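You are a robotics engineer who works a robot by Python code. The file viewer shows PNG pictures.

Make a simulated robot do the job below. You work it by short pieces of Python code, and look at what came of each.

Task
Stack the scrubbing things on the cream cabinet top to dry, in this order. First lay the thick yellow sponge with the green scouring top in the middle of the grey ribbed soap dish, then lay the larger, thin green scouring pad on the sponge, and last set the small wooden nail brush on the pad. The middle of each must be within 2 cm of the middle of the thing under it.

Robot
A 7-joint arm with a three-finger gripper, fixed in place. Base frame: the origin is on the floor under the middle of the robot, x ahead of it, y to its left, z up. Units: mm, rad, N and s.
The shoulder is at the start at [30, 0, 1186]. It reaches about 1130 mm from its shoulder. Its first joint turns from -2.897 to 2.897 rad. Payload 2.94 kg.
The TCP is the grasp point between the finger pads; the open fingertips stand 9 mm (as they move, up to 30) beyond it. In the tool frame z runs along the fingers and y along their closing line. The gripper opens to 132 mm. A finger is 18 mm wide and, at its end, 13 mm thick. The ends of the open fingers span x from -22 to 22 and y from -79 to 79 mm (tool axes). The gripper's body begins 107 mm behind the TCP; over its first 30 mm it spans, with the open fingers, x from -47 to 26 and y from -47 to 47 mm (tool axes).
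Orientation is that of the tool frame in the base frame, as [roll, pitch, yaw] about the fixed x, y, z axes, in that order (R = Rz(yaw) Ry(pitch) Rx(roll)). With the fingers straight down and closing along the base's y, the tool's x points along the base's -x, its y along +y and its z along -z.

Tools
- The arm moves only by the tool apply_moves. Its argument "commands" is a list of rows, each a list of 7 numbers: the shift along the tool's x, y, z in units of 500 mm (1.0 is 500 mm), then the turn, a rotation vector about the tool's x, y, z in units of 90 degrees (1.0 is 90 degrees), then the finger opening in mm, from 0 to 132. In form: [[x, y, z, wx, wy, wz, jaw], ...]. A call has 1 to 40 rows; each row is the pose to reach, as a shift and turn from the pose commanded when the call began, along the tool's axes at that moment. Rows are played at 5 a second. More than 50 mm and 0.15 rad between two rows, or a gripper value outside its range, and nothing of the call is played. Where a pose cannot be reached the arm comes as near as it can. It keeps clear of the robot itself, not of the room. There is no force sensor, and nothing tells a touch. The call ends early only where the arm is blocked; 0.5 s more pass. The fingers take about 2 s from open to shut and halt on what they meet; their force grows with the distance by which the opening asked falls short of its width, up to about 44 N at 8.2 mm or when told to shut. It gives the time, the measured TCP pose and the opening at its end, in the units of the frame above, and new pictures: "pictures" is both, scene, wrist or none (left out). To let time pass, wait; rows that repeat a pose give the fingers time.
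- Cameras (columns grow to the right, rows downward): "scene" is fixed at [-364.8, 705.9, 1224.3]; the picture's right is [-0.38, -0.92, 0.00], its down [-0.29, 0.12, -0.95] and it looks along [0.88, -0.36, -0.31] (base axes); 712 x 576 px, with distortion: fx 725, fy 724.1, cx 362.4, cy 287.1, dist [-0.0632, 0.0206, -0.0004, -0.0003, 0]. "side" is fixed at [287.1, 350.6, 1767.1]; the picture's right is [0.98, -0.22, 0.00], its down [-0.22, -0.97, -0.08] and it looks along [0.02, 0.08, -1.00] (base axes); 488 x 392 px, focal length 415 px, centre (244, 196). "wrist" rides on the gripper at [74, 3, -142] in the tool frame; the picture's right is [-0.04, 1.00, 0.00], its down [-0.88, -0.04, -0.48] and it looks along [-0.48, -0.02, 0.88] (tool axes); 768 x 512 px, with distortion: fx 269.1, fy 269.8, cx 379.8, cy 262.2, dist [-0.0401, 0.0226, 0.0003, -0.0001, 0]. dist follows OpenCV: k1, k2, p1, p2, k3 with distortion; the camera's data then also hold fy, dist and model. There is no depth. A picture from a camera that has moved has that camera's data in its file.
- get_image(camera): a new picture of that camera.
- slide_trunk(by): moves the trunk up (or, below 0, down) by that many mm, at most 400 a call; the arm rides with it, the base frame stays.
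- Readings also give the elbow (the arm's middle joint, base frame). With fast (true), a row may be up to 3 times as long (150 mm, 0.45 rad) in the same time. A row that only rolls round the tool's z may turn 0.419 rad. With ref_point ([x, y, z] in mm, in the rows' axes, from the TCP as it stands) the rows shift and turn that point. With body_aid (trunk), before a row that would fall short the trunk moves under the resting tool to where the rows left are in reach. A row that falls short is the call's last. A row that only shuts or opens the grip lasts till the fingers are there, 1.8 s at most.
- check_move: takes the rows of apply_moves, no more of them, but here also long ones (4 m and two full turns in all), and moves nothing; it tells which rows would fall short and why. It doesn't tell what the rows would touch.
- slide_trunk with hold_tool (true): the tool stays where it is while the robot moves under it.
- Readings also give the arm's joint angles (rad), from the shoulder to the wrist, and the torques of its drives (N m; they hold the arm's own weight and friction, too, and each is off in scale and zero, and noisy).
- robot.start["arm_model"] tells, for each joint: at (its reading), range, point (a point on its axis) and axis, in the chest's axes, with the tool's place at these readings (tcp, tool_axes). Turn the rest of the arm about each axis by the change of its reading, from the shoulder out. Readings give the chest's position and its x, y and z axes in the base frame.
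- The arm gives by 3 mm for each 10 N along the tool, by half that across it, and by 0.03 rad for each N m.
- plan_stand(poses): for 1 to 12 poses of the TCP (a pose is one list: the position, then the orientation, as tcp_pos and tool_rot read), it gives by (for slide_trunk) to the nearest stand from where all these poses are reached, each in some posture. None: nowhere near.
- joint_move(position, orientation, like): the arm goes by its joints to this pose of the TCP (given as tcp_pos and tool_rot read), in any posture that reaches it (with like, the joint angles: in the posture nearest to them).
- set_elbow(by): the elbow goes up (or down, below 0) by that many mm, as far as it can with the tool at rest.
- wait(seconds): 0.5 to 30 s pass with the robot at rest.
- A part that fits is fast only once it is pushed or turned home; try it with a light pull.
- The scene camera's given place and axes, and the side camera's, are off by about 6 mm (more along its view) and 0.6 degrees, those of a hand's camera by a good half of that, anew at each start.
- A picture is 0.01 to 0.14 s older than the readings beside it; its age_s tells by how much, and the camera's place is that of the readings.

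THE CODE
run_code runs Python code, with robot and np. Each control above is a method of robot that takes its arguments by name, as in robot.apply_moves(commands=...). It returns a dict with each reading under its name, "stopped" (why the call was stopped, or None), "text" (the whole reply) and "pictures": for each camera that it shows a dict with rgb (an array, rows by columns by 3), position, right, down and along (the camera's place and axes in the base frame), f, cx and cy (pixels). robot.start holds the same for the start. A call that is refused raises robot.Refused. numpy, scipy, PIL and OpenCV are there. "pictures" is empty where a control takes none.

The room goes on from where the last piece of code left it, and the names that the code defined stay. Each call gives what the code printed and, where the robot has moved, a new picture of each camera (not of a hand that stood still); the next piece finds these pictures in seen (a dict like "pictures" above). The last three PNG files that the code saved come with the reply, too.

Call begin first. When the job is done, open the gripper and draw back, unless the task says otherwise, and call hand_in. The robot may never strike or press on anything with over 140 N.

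Request:
begin()

```text
The code runs in /workdir/runs/start0.
time_s: 0.0
tcp_pos: [132.5, 451.0, 1153.8]
tool_rot: [-3.141, -0.002, 3.14]
grip_width: 132.0
joint angles: [-1.344, -0.157, 0.52, 1.749, 0.0, 1.028, 1.344]
joint torques: [-0.98, -19.11, -18.36, -12.71, -0.02, 0.09, -0.21]
elbow: [48.1, 81.4, 1598.9]
trunk travel left (down, up): [-250.0, 290.0]
chest position: [1.0, 4.6, 1184.2]
chest axes: [[1.0, 0.0004, -0.0011], [-0.0004, 1.0, -0.0036], [0.0011, 0.0036, 1.0]]
at 0 s; pictures: scene, wrist, side
```

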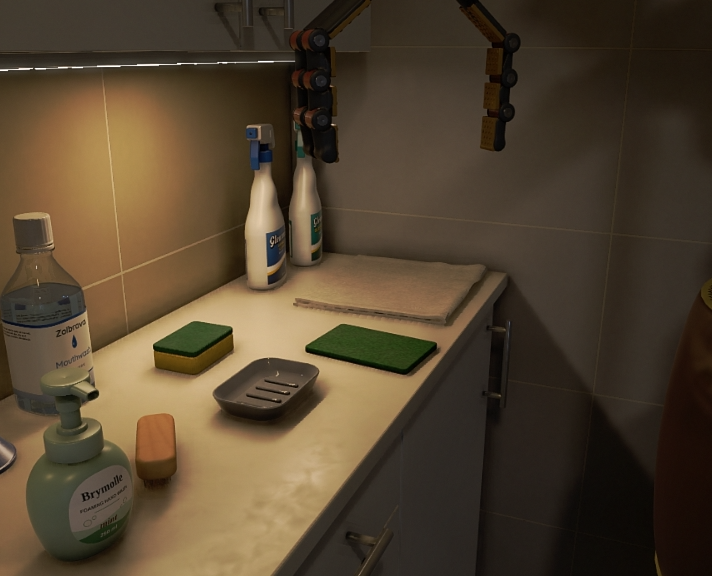

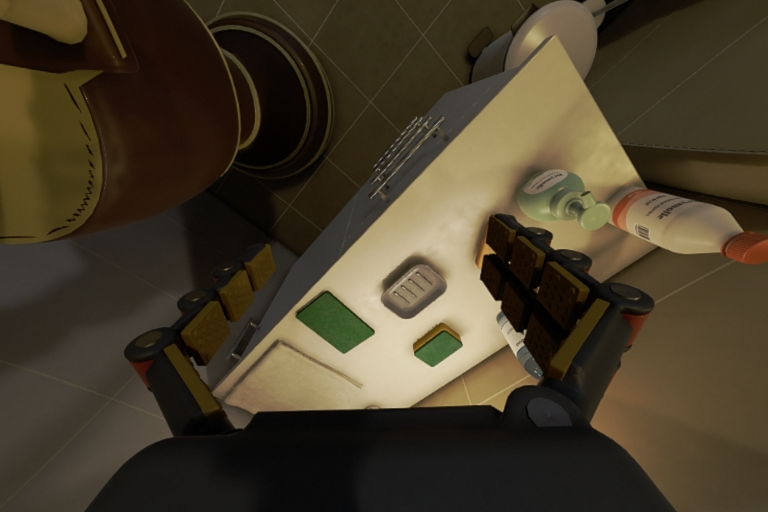

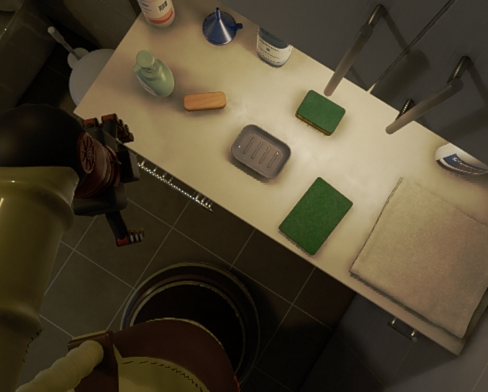

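```python
import cv2, json
from PIL import Image
s=robot.start
for k,v in s.items():
    if k!='pictures': print(k, v)
for c,p in s['pictures'].items():
    print(c,{k:v for k,v in p.items() if k!='rgb'})
def big(p,name,box=None,sc=2,gain=1.0):
    im=p['rgb']
    if box: im=im[box[1]:box[3],box[0]:box[2]]
    im=np.clip(255*(im/255.)**(1/gain),0,255).astype(np.uint8)
    im=cv2.resize(im,None,fx=sc,fy=sc,interpolation=cv2.INTER_CUBIC)
    Image.fromarray(im).save(name)
P=s['pictures']
big(P['side'],'a.png',None,3,1.4)
big(P['scene'],'b.png',None,2,1.4)
big(P['wrist'],'c.png',None,2,1.4)
```

```text
stopped None
text time_s: 0.0
tcp_pos: [132.5, 451.0, 1153.8]
tool_rot: [-3.141, -0.002, 3.14]
grip_width: 132.0
joint angles: [-1.344, -0.157, 0.52, 1.749, 0.0, 1.028, 1.344]
joint torques: [-0.98, -19.11, -18.36, -12.71, -0.02, 0.09, -0.21]
elbow: [48.1, 81.4, 1598.9]
trunk travel left (down, up): [-250.0, 290.0]
chest position: [1.0, 4.6, 1184.2]
chest axes: [[1.0, 0.0004, -0.0011], [-0.0004, 1.0, -0.0036], [0.0011, 0.0036, 1.0]]
time_s 0.0
tcp_pos [132.5, 451.0, 1153.8]
tool_rot [-3.141, -0.002, 3.14]
grip_width 132.0
joint angles [-1.344, -0.157, 0.52, 1.749, 0.0, 1.028, 1.344]
joint torques [-0.98, -19.11, -18.36, -12.71, -0.02, 0.09, -0.21]
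elbow [48.1, 81.4, 1598.9]
trunk travel left (down, up) [-250.0, 290.0]
chest position [1.0, 4.6, 1184.2]
chest axes [[1.0, 0.0004, -0.0011], [-0.0004, 1.0, -0.0036], [0.0011, 0.0036, 1.0]]
arm_model {'at': [-1.3446, -0.15778, 0.52081, 1.74865, 0.00052, 1.02748, 1.3439], 'range': [[-2.86234, 2.86234], [-1.46608, 2.05949], [-0.45379, 1.65806], [0.03491, 2.56563], [-2.86234, 2.86234], [-2.00713, 2.00713], [-3.00197, 3.00197]], 'point': [[28.9, -3.6, -176.9], [28.7, -4.3, 1.1], [20.5, -39.3, 221.8], [46.8, 75.2, 416.5], [77.1, 206.5, 384.6], [131.2, 441.6, 241.1], [131.3, 442.0, 171.1]], 'axis': [[0.0011, 0.0036, -1.0], [-0.9745, 0.2243, -0.0003], [-0.9745, 0.2243, -0.0003], [-0.9745, 0.2243, -0.0003], [0.1929, 0.8373, -0.5115], [-0.9745, 0.2246, 0.0001], [0.0013, 0.0061, -1.0]], 'slides': [False, False, False, False, False, False, False], 'tcp': [131.6, 443.2, -26.9], 'tool_axes': [[-1.0, -0.0004, -0.0013], [-0.0005, 1.0, 0.0061], [0.0013, 0.0061, -1.0]]}
scene {'position': array([-364.8,  705.9, 1224.3]), 'right': array([-0.3828, -0.9238,  0.    ]), 'down': array([-0.2885,  0.1195, -0.95  ]), 'along': array([ 0.8776, -0.3637, -0.3122]), 'f': 725.0, 'cx': 362.4, 'cy': 287.1, 'fy': 724.1, 'dist': array([-0.0632,  0.0206, -0.0004, -0.0003,  0.    ]), 'model': 'radial', 'age_s': 0.067}
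wrist {'position': array([  59.9,  454.8, 1296.4]), 'right': array([4.190e-02, 9.991e-01, 3.000e-04]), 'down': array([ 0.8787, -0.037 ,  0.476 ]), 'along': array([ 0.4755, -0.0197, -0.8795]), 'f': 269.1, 'cx': 379.8, 'cy': 262.2, 'fy': 269.8, 'dist': array([-0.0401,  0.0226,  0.0003, -0.0001,  0.    ]), 'model': 'radial', 'age_s': 0.027}
side {'position': array([ 287.1,  350.6, 1767.1]), 'right': array([ 0.9755, -0.2199,  0.    ]), 'down': array([-0.2192, -0.9723, -0.0807]), 'along': array([ 0.0177,  0.0787, -0.9967]), 'f': 414.8, 'cx': 244.0, 'cy': 196.0, 'age_s': 0.08}
at 0 s; pictures: a.png, b.png, c.png
```

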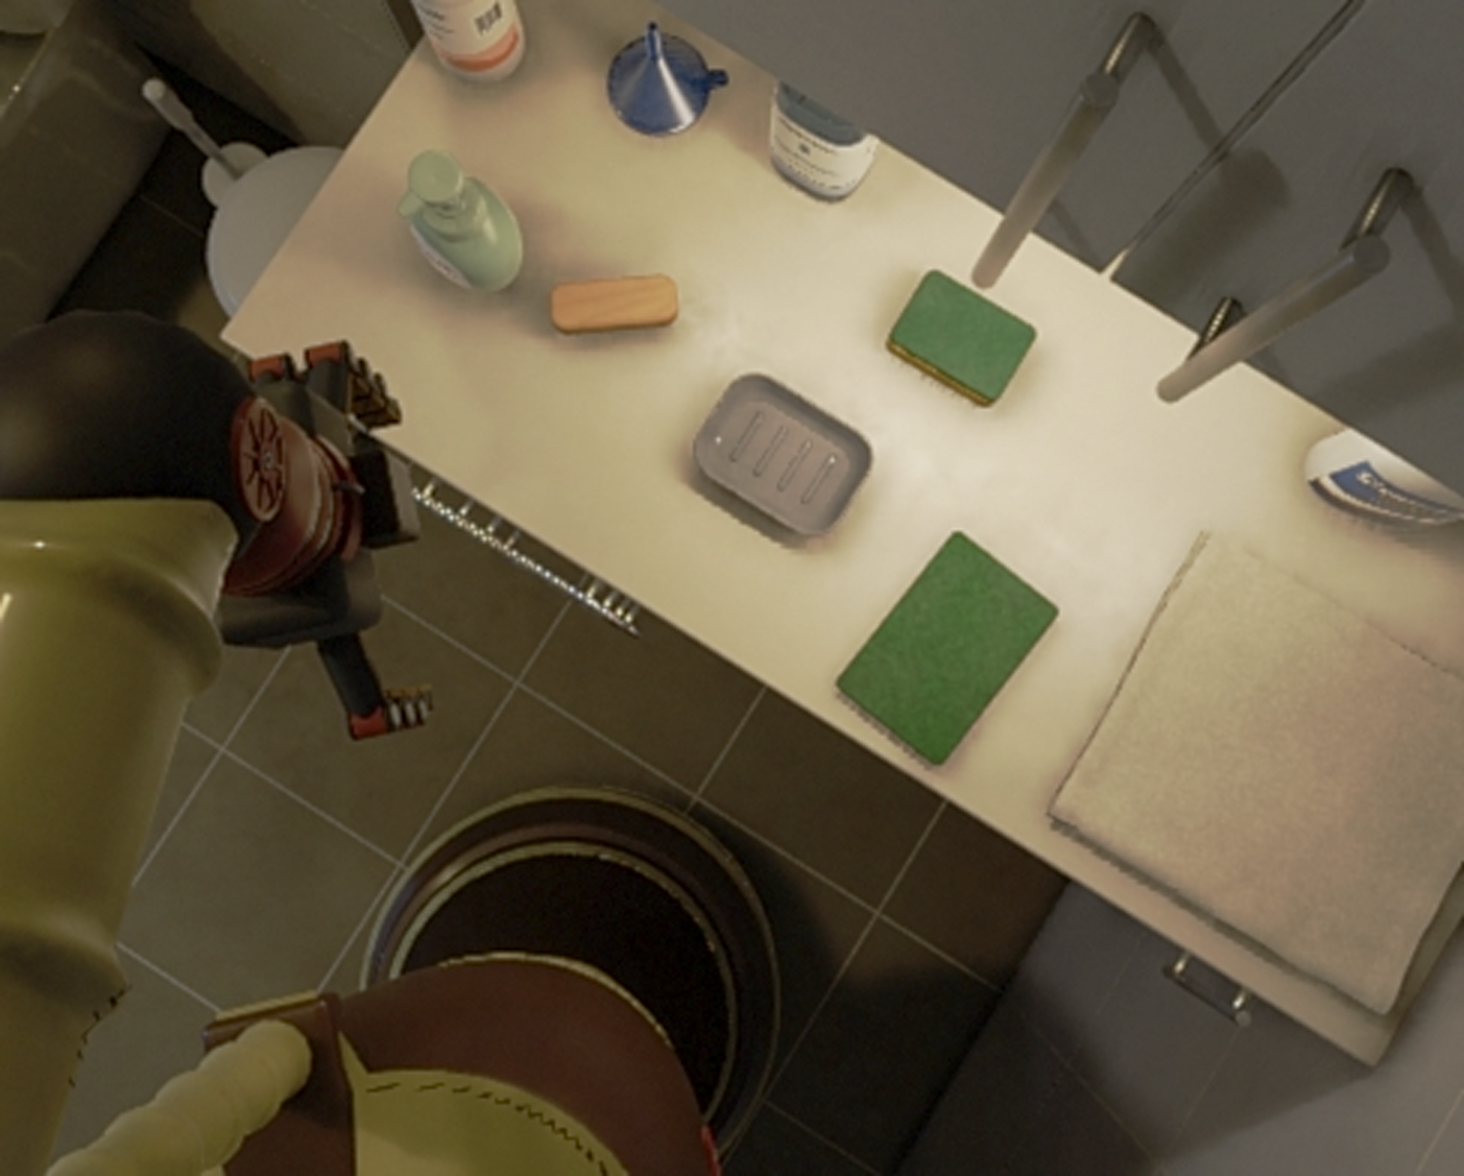

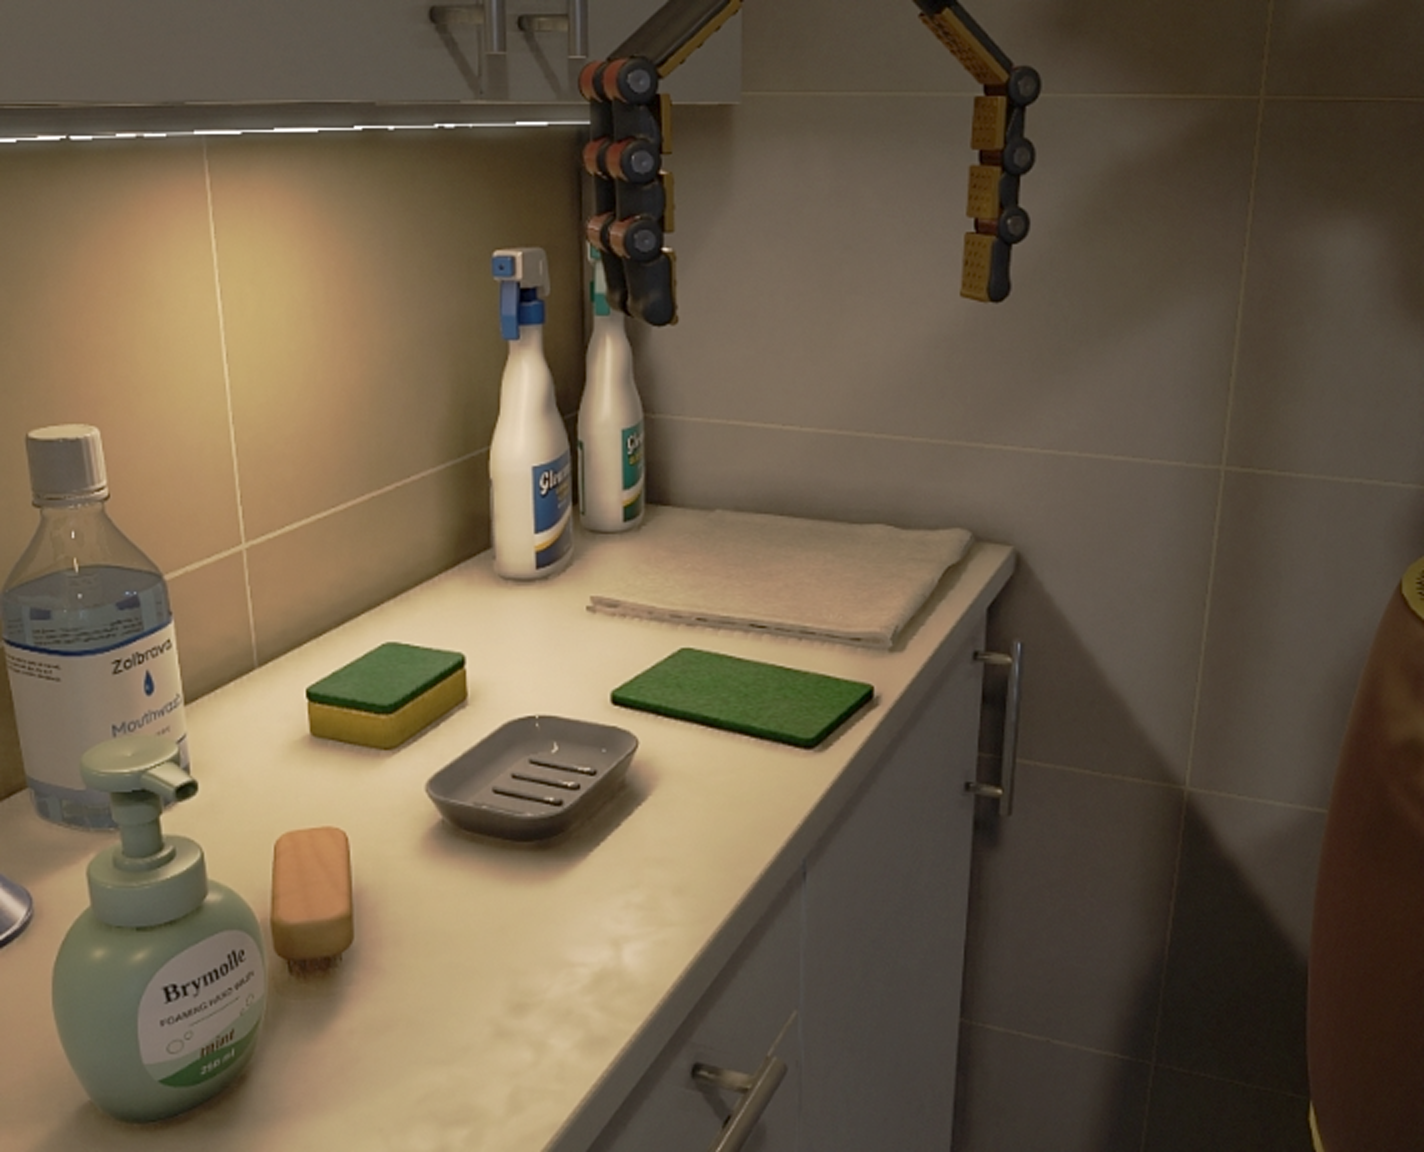

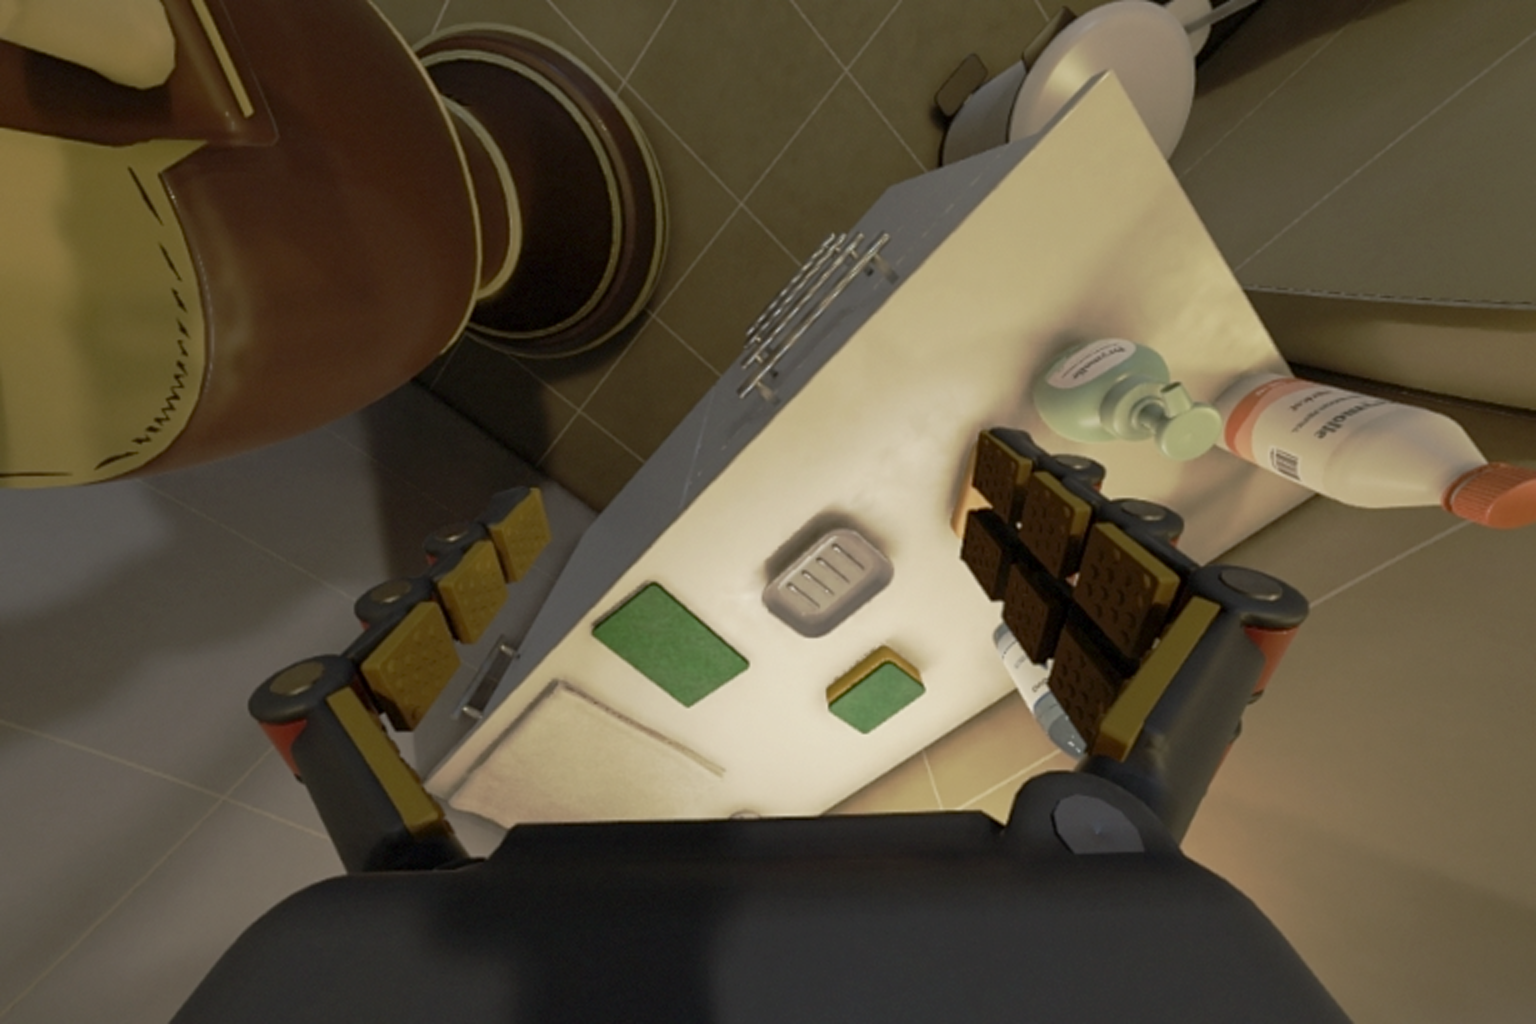

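```python
from scipy.spatial.transform import Rotation as Rot
def K_(p): return np.array([[p['f'],0,p['cx']],[0,p.get('fy',p['f']),p['cy']],[0,0,1.]])
def D_(p): return np.array(p.get('dist',np.zeros(5)),float)
def Rc(p): return np.array([p['right'],p['down'],p['along']],float)
def ray(p,u,v):
    x=cv2.undistortPoints(np.array([[[u,v]]],float),K_(p),D_(p))[0,0]
    d=Rc(p).T@np.array([x[0],x[1],1.]); return np.array(p['position'],float),d/np.linalg.norm(d)
def proj(p,X):
    X=np.atleast_2d(np.array(X,float)); Xc=(X-p['position'])@Rc(p).T
    return cv2.projectPoints(Xc,np.zeros(3),np.zeros(3),K_(p),D_(p))[0][:,0]
def onz(p,u,v,z):
    o,d=ray(p,u,v); return o+d*(z-o[2])/d[2]
def tri(obs):
    A=np.zeros((3,3));b=np.zeros(3);R=[]
    for p,u,v in obs:
        o,d=ray(p,u,v);M=np.eye(3)-np.outer(d,d);A+=M;b+=M@o;R.append((o,M))
    X=np.linalg.solve(A,b)
    return X,[round(float(np.linalg.norm(M@(X-o))),1) for o,M in R]
np.set_printoptions(precision=1,suppress=True)
sc,sd,wr=P['scene'],P['side'],P['wrist']
def T(name,a=None,b=None,c=None):
    obs=[]
    if a: obs.append((sd,(a[0]+.5)/3-.5,(a[1]+.5)/3-.5))
    if b: obs.append((sc,(b[0]+.5)/2-.5,(b[1]+.5)/2-.5))
    if c: obs.append((wr,(c[0]+.5)/2-.5,(c[1]+.5)/2-.5))
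    print(name,*tri(obs))
T('pad1',(958,529),(608,693),(750,663))
T('pad2',(1060,610),(684,645),(690,709))
T('pad3',(938,768),(877,685),(591,631))
T('pad4',(833,685),(813,738),(654,580))
T('sp1',(931,266),(303,692),(927,686))
T('sp2',(1039,330),(388,640),(864,735))
T('sp3',(994,402),(469,654),(826,703))
T('sp4',(886,336),(390,706),(888,659))
T('dish',(783,453),(533,765),(828,583))
T('brush',(614,302),(313,872))
T('corner',(1378,1064),(1018,548),(424,781))
T('corner2',(221,337),None,(1108,69))
T('handle1 bottom',(985,280),(495,52))
T('handle2 bottom',(1168,392),(578,57))
T('soap top',(436,175),(130,755),(1190,432))
```

```text
pad1 [477.2 431.9 849.6] [2.1, 8.5, 6.3]
pad2 [536.5 357.4 853.8] [3.3, 6.4, 3.3]
pad3 [421.4 264.2 852.1] [2.2, 5.8, 3.6]
pad4 [360.4 340.1 852. ] [2.5, 6.7, 4.2]
sp1 [499.4 624.1 870.9] [1.8, 8.3, 6.6]
sp2 [565.5 558.8 874.7] [2.6, 8.2, 6.5]
sp3 [519.4 514.3 872.8] [1.4, 8.5, 7.1]
sp4 [454.8 578.3 873.2] [1.5, 7.4, 6.8]
dish [362.8 513.8 863.6] [2.7, 8.1, 5.6]
brush [265.5 650.7 876.5] [5.0, 5.0]
corner [682.3 -17.3 838.4] [2.2, 4.2, 6.2]
corner2 [-31.6 694.6 839.5] [2.9, 2.9]
handle1 bottom [ 432.1  502.6 1248.3] [5.6, 5.6]
handle2 bottom [ 496.3  437.5 1248.5] [5.0, 5.0]
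soap top [174.7 718.6 986.9] [2.9, 7.4, 5.4]
at 0 s; pictures: none, as the robot has not moved
```

```python
state={'r':s}
def pose(r=None):
    r=r or state['r']; return np.array(r['tcp_pos'],float),Rot.from_euler('xyz',r['tool_rot']).as_matrix()
def show(r):
    print('t',r.get('time_s'),'tcp',r['tcp_pos'],'rot',r['tool_rot'],'grip',r['grip_width'],'stop',r['stopped'])
    print('  q',r['joint angles'],'elbow',r['elbow'],'tq',r['joint torques'],'chest',r['chest position'])
def grip(w,n=2,pictures='none'):
    r=robot.apply_moves(commands=[[0,0,0,0,0,0,w]]*n,pictures=pictures); state['r']=r; state['jaw']=w; return r
cal={}
for w in [132,112,96,80,64,35]:
    r=grip(w,4,'both'); cal[w]=r; print(w,r['grip_width'],r['tcp_pos'],r['tool_rot'])
ims=[]
for w,r in cal.items():
    im=r['pictures']['scene']['rgb'][0:220,270:540]
    im=np.clip(255*(im/255.)**(1/1.8),0,255).astype(np.uint8)
    im=cv2.resize(im,None,fx=2,fy=2,interpolation=cv2.INTER_CUBIC)
    p0,R0=pose(r)
    for z in [0,10,20,30]:
        pts=proj(r['pictures']['scene'],[p0+R0@np.array([0,y,z]) for y in (-80,80)])
        q=((pts-[270,0]+.5)*2-.5).round().astype(int)
        cv2.line(im,tuple(map(int,q[0])),tuple(map(int,q[1])),(0,255,0),1)
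    cv2.putText(im,str(w),(5,25),0,0.8,(255,255,255),2)
    ims.append(im)
Image.fromarray(np.vstack([np.hstack(ims[:3]),np.hstack(ims[3:])])).save('a.png')
```

```text
132 132.0 [133.8, 450.4, 1156.6] [-3.141, -0.002, 3.14]
112 112.0 [133.1, 450.5, 1155.0] [-3.139, -0.004, -3.141]
96 96.2 [133.6, 450.1, 1154.7] [-3.139, -0.004, -3.141]
80 80.1 [133.0, 450.5, 1154.8] [3.138, -0.001, -3.14]
64 63.9 [132.7, 450.1, 1154.9] [3.14, -0.001, -3.14]
35 34.8 [133.3, 449.4, 1155.2] [3.14, -0.003, -3.14]
at 9 s; pictures: scene, wrist, side, a.png
```

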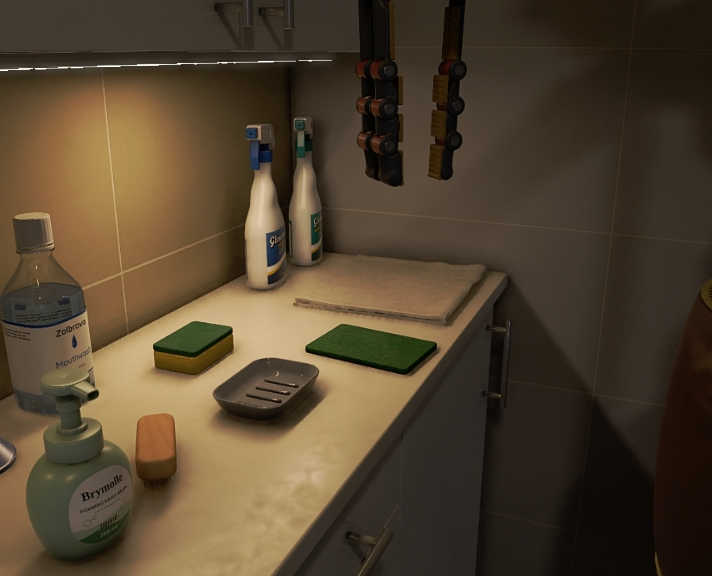

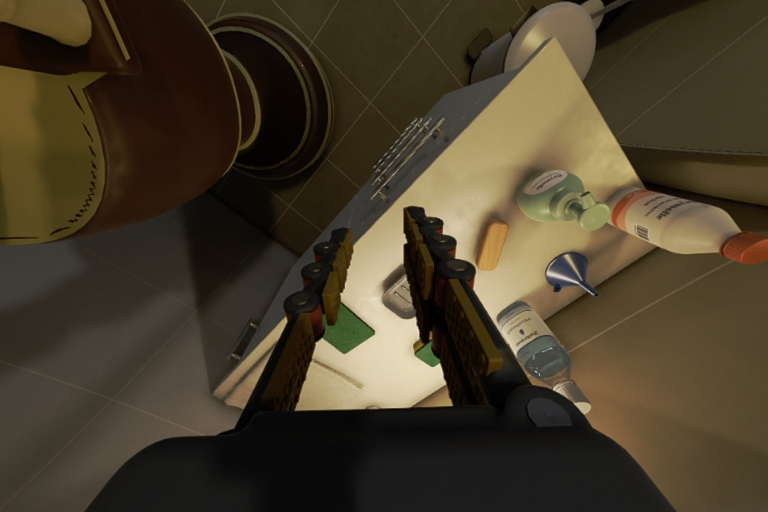

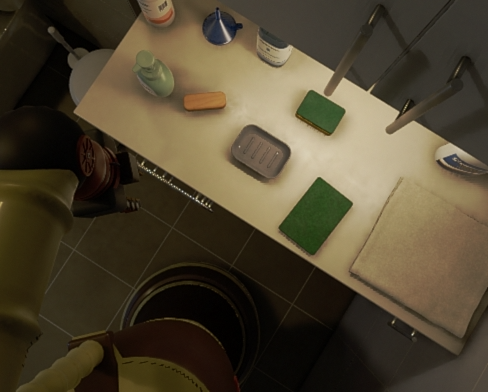

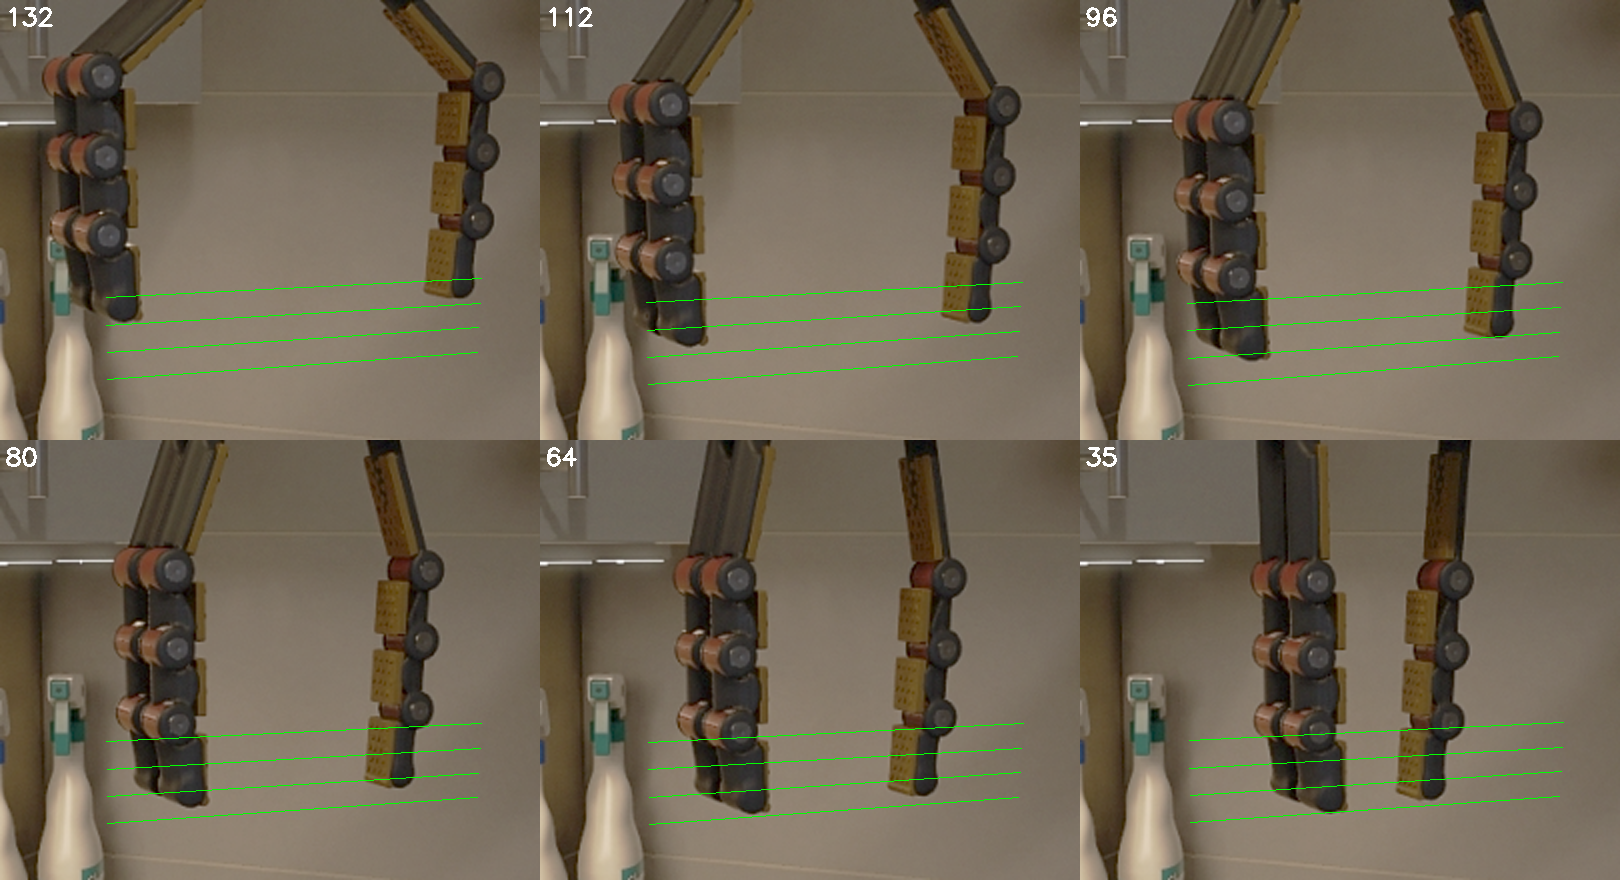

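```python
N=np.array([1,1,0])/2**.5; U=np.array([1,-1,0])/2**.5; Z=np.array([0,0,1.])
def W(n,u,z): return n*N+u*U+z*Z
def NU(p): p=np.array(p); return np.array([p@N,p@U,p[2]])
def ori(yaw_deg,tilt_deg=0):
    # yaw: heading of -x_tool (the way the wrist camera looks); tilt: fingers lean toward that heading
    R0=np.diag([-1.,1,-1])
    return Rot.from_euler('z',yaw_deg,degrees=True).as_matrix()@Rot.from_euler('y',-tilt_deg,degrees=True).as_matrix()@R0
state['cmd']=None
def rows_to(targets,jaw,step=25,astep=0.1,base=None):
    p0,R0=base if base is not None else (state['cmd'] or pose())
    rows=[];pa,Ra=p0,R0
    for pb,Rb in targets:
        pb=np.array(pb,float); rv=Rot.from_matrix(Ra.T@Rb).as_rotvec()
        k=max(1,int(np.ceil(max(np.linalg.norm(pb-pa)/step,np.linalg.norm(rv)/astep))))
        for i in range(1,k+1):
            p=pa+(pb-pa)*i/k; R=Ra@Rot.from_rotvec(rv*i/k).as_matrix()
            rows.append(list(map(float,R0.T@(p-p0)/500))+list(map(float,Rot.from_matrix(R0.T@R).as_rotvec()/(np.pi/2)))+[float(jaw)])
        pa,Ra=pb,Rb
    return rows
def go(p,R,jaw=None,step=25,astep=0.1,pictures='none',via=(),quiet=False):
    jaw=state['jaw'] if jaw is None else jaw
    rows=rows_to(list(via)+[(p,R)],jaw,step,astep); rows.append(rows[-1])
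    assert len(rows)<=40,len(rows)
    r=robot.apply_moves(commands=rows,pictures=pictures); state['r']=r; state['jaw']=jaw
    pm,Rm=pose(r); err=pm-np.array(p); ae=Rot.from_matrix(Rm@R.T).as_rotvec()
    state['cmd']=(np.array(p,float),R) if (r['stopped'] is None and np.linalg.norm(err)<8) else None
    if not quiet:
        show(r); print('  err',err,'aerr(deg)',np.degrees(ae),'nu',NU(pm),'wrist nu',NU(pm-268*Rm[:,2]),'elbow nu',NU(r['elbow']))
    return r
def chk(targets,jaw=None):
    rows=rows_to(targets,state['jaw'] if jaw is None else jaw,step=1e4,astep=10)
    print(robot.check_move(commands=rows)['text'])
# mean of the resting readings as the commanded pose
ps=[pose(r) for r in cal.values()]
state['cmd']=(np.mean([a for a,b in ps],0),Rot.from_matrix([b for a,b in ps]).mean().as_matrix())
print(ori(45,20))
chk([(W(490,-60,1000),ori(45,0))])
grip(132,2)
v1=go(W(490,-60,1000),ori(45,0),132,pictures='both')
big(v1['pictures']['wrist'],'a.png',None,2,1.2)
```

```text
[[-0.7 -0.7  0.2]
 [-0.7  0.7  0.2]
 [-0.3  0.  -0.9]]
every row is in reach
t 13.9 tcp [304.2, 389.3, 998.8] rot [-3.14, 0.002, -2.358] grip 132.0 stop None
  q [-0.956, -0.003, 0.681, 1.761, 0.0, 0.698, 0.173] elbow [129.5, 141.7, 1558.2] tq [-0.58, -22.62, -18.75, -9.59, 0.11, 0.08, -0.17] chest [3.3, 4.2, 1183.9]
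  err [ 0.1  0.4 -1.2] aerr(deg) [ 0.  -0.1 -0.1] nu [490.4 -60.2 998.8] wrist nu [ 489.8  -60.6 1266.8] elbow nu [ 191.8   -8.6 1558.2]
at 14 s; pictures: scene, wrist, side, a.png
```

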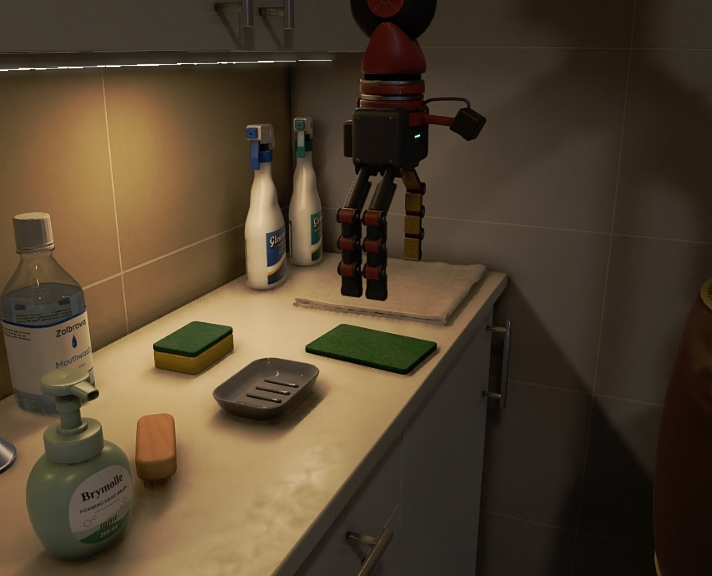

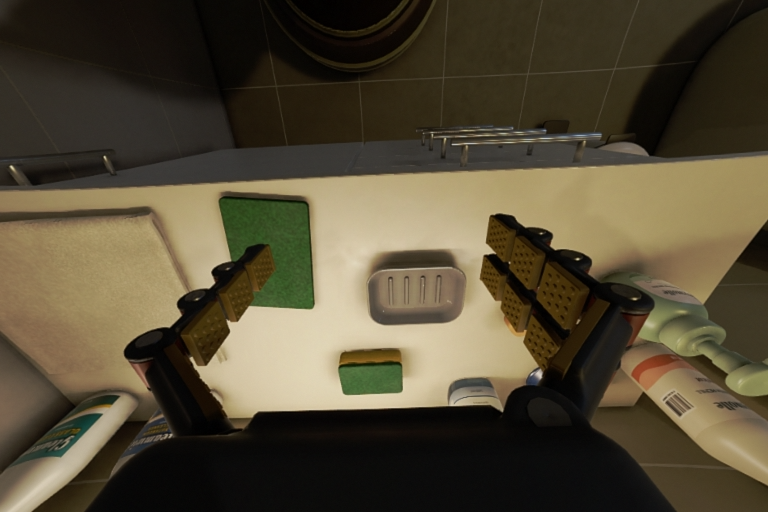

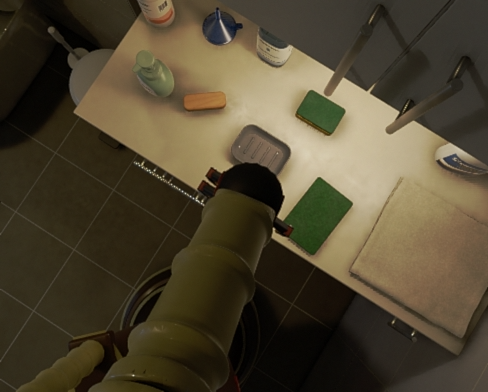

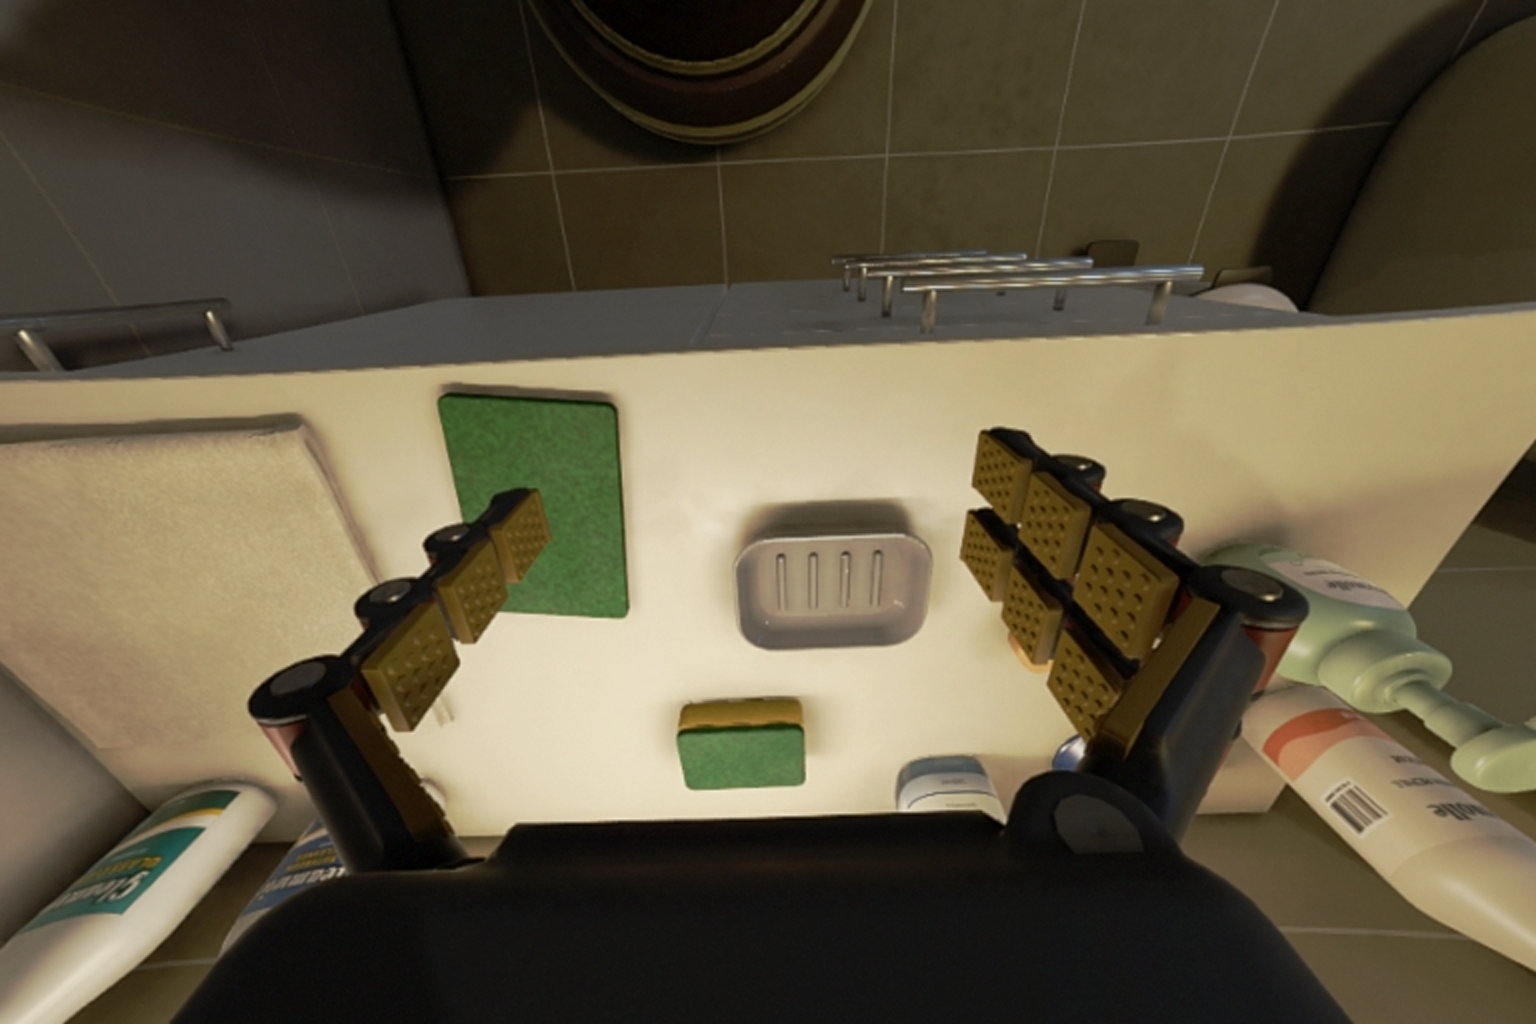

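```python
v2=go(W(520,-105,935),ori(45,10),132,pictures='both')
r=robot.slide_trunk(by=-150,hold_tool=True); state['r']=r; state['cmd']=None; show(r); print(NU(r['elbow']))
big(v2['pictures']['wrist'],'a.png',None,2,1.2)
```

```text
t 15.2 tcp [291.8, 442.1, 934.8] rot [-3.141, 0.173, -2.352] grip 132.0 stop None
  q [-1.061, 0.058, 0.78, 1.735, -0.124, 0.401, 0.384] elbow [130.2, 181.5, 1527.2] tq [-1.14, -23.9, -19.56, -9.04, -0.01, -0.39, -0.14] chest [3.2, 4.5, 1183.9]
  err [-1.6  0.2 -0.2] aerr(deg) [-0.1  0.   0.2] nu [ 518.9 -106.3  934.8] wrist nu [ 472.8 -106.2 1198.8] elbow nu [ 220.4  -36.3 1527.2]
t 19.1 tcp [292.3, 442.0, 934.7] rot [-3.141, 0.173, -2.352] grip 132.0 stop None
  q [-1.061, -0.148, 0.7, 1.707, -0.073, 0.714, 0.323] elbow [87.1, 103.0, 1433.8] tq [-1.22, -21.01, -19.25, -12.25, -0.01, -0.17, -0.18] chest [1.7, 3.6, 1042.5]
[ 134.4  -11.2 1433.8]
at 19 s; pictures: scene, wrist, side, a.png
```

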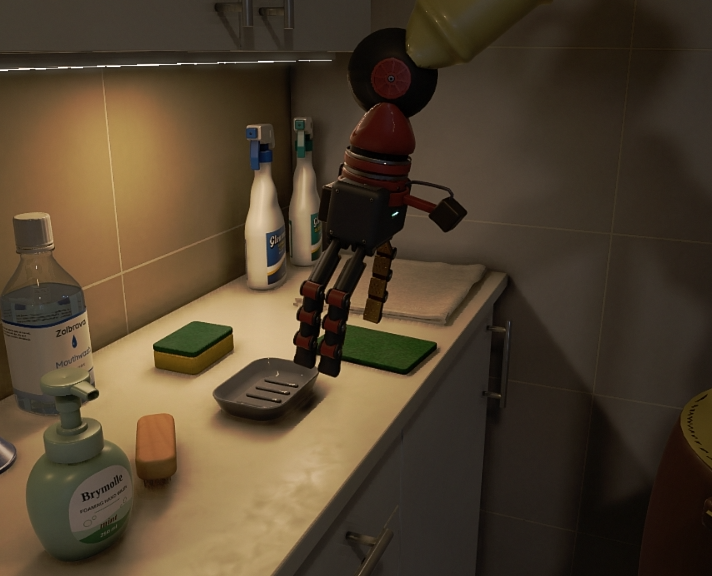

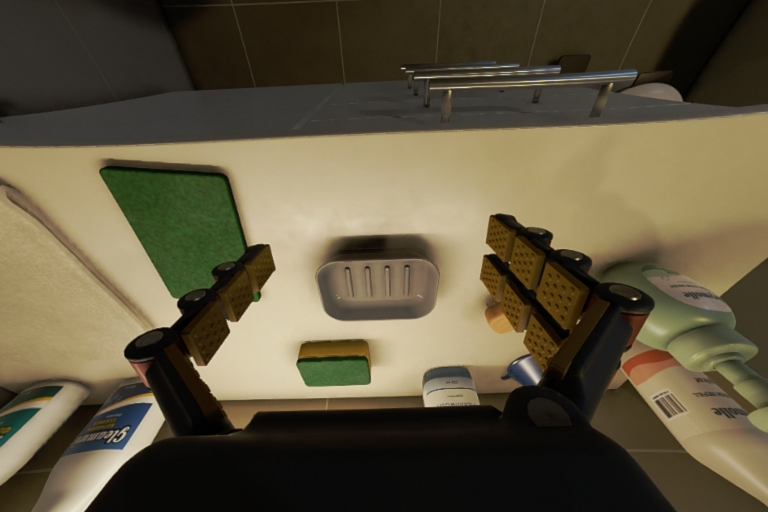

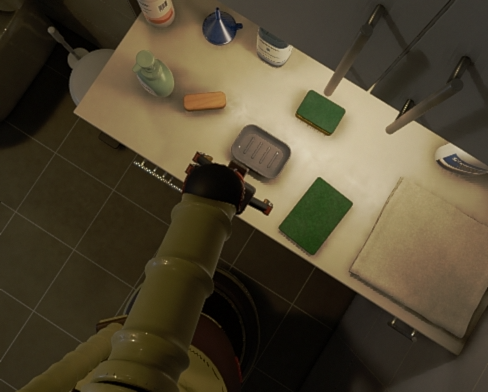

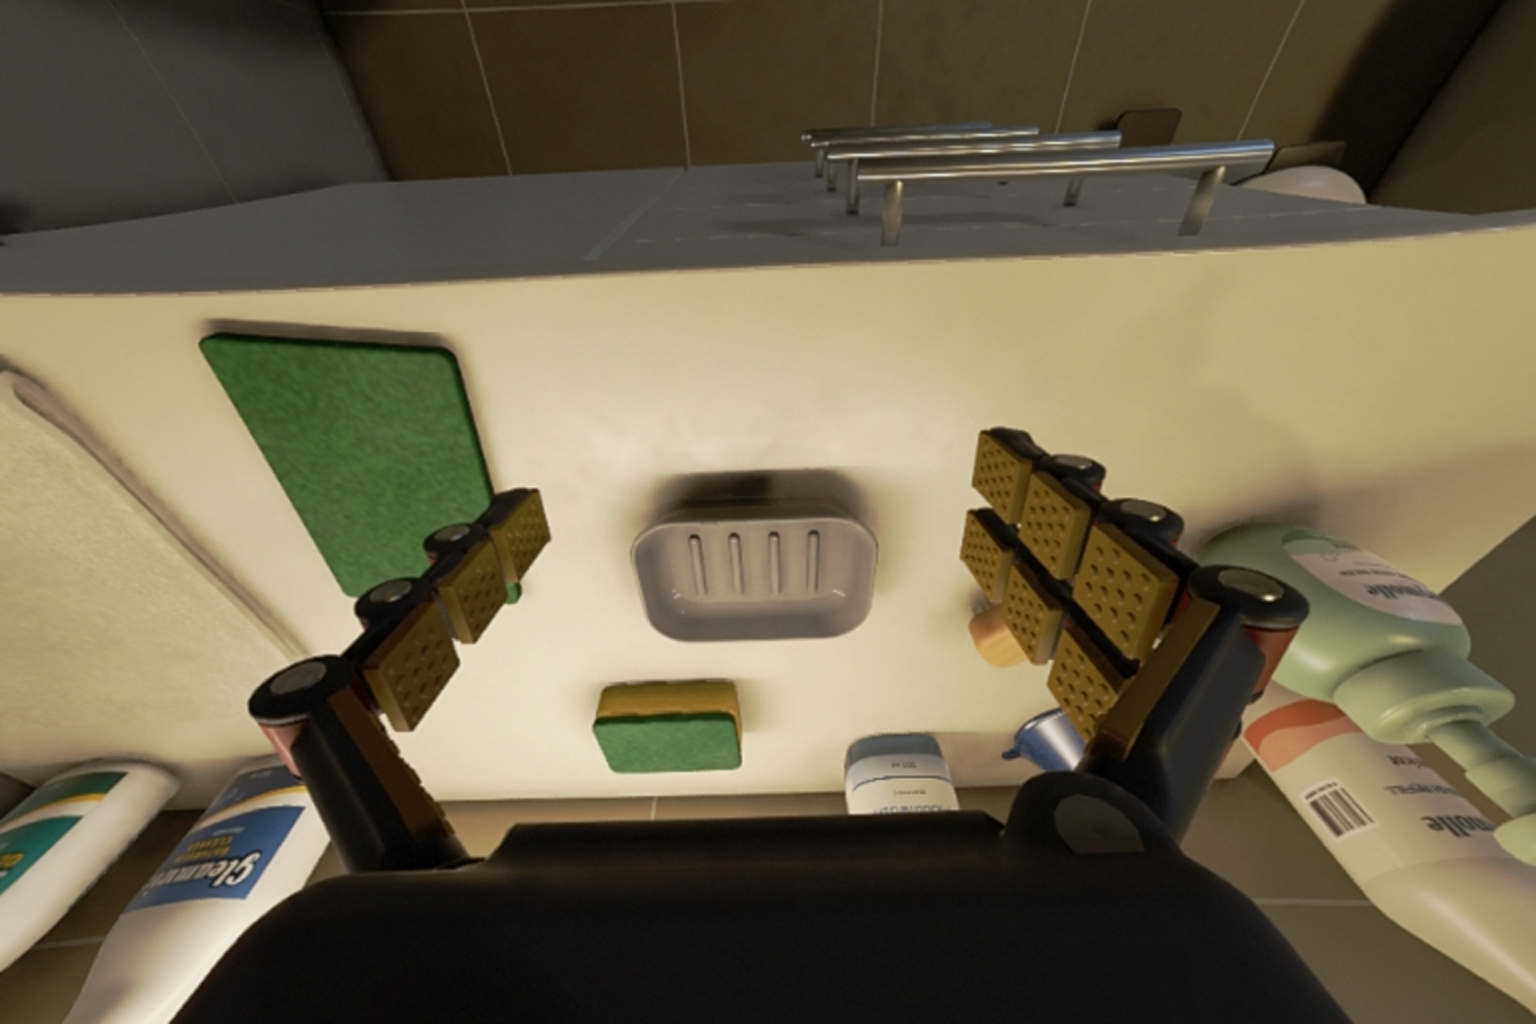

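```python
for px in [(1000,210),(1330,420),(880,140)]: print('cab edge',NU(onz(sd,px[0]/3,px[1]/3,1222)))
r=robot.slide_trunk(by=-90,hold_tool=True); state['r']=r; state['cmd']=None; show(r); print(NU(r['elbow']))
v3=go(W(610,-105,910),ori(45,15),132,pictures='both')
v4=go(W(660,-45,900),ori(45,20),132,pictures='both',via=[(W(640,-45,910),ori(45,20))])
big(v3['pictures']['wrist'],'a.png',None,2,1.2)
big(v4['pictures']['wrist'],'b.png',None,2,1.2)
```

```text
cab edge [ 697.2  -57.7 1222. ]
cab edge [ 693.5  116.1 1222. ]
cab edge [ 696.  -120.6 1222. ]
t 21.2 tcp [292.2, 442.4, 935.2] rot [-3.141, 0.173, -2.352] grip 132.0 stop None
  q [-1.061, -0.218, 0.639, 1.639, -0.061, 0.913, 0.305] elbow [70.5, 71.2, 1359.3] tq [-1.06, -18.85, -19.26, -12.84, 0.07, -0.39, -0.11] chest [1.7, 3.1, 954.9]
[ 100.2   -0.5 1359.3]
t 22.8 tcp [358.4, 505.2, 911.1] rot [-3.138, 0.261, -2.36] grip 132.0 stop None
  q [-1.023, -0.044, 0.642, 1.484, -0.093, 0.805, 0.3] elbow [106.5, 130.5, 1341.2] tq [-0.91, -24.72, -21.4, -12.98, -0.1, -0.47, -0.03] chest [2.6, 4.4, 953.7]
  err [ 1.3 -0.4  1.1] aerr(deg) [-0.2 -0.1 -0.3] nu [ 610.7 -103.8  911.1] wrist nu [ 541.5 -105.  1170. ] elbow nu [ 167.6  -17.  1341.2]
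t 24.8 tcp [433.9, 497.6, 901.7] rot [3.14, 0.352, -2.362] grip 132.0 stop None
  q [-0.906, -0.002, 0.654, 1.449, -0.065, 0.688, 0.168] elbow [134.6, 130.5, 1331.6] tq [-1.42, -25.21, -21.67, -12.28, 0.0, -0.63, -0.14] chest [3.1, 4.4, 953.7]
  err [-1.  -0.9  1.7] aerr(deg) [ 0.2 -0.1 -0.3] nu [658.7 -45.  901.7] wrist nu [ 566.3  -45.2 1153.3] elbow nu [ 187.5    2.9 1331.6]
at 25 s; pictures: scene, wrist, side, a.png, b.png
```

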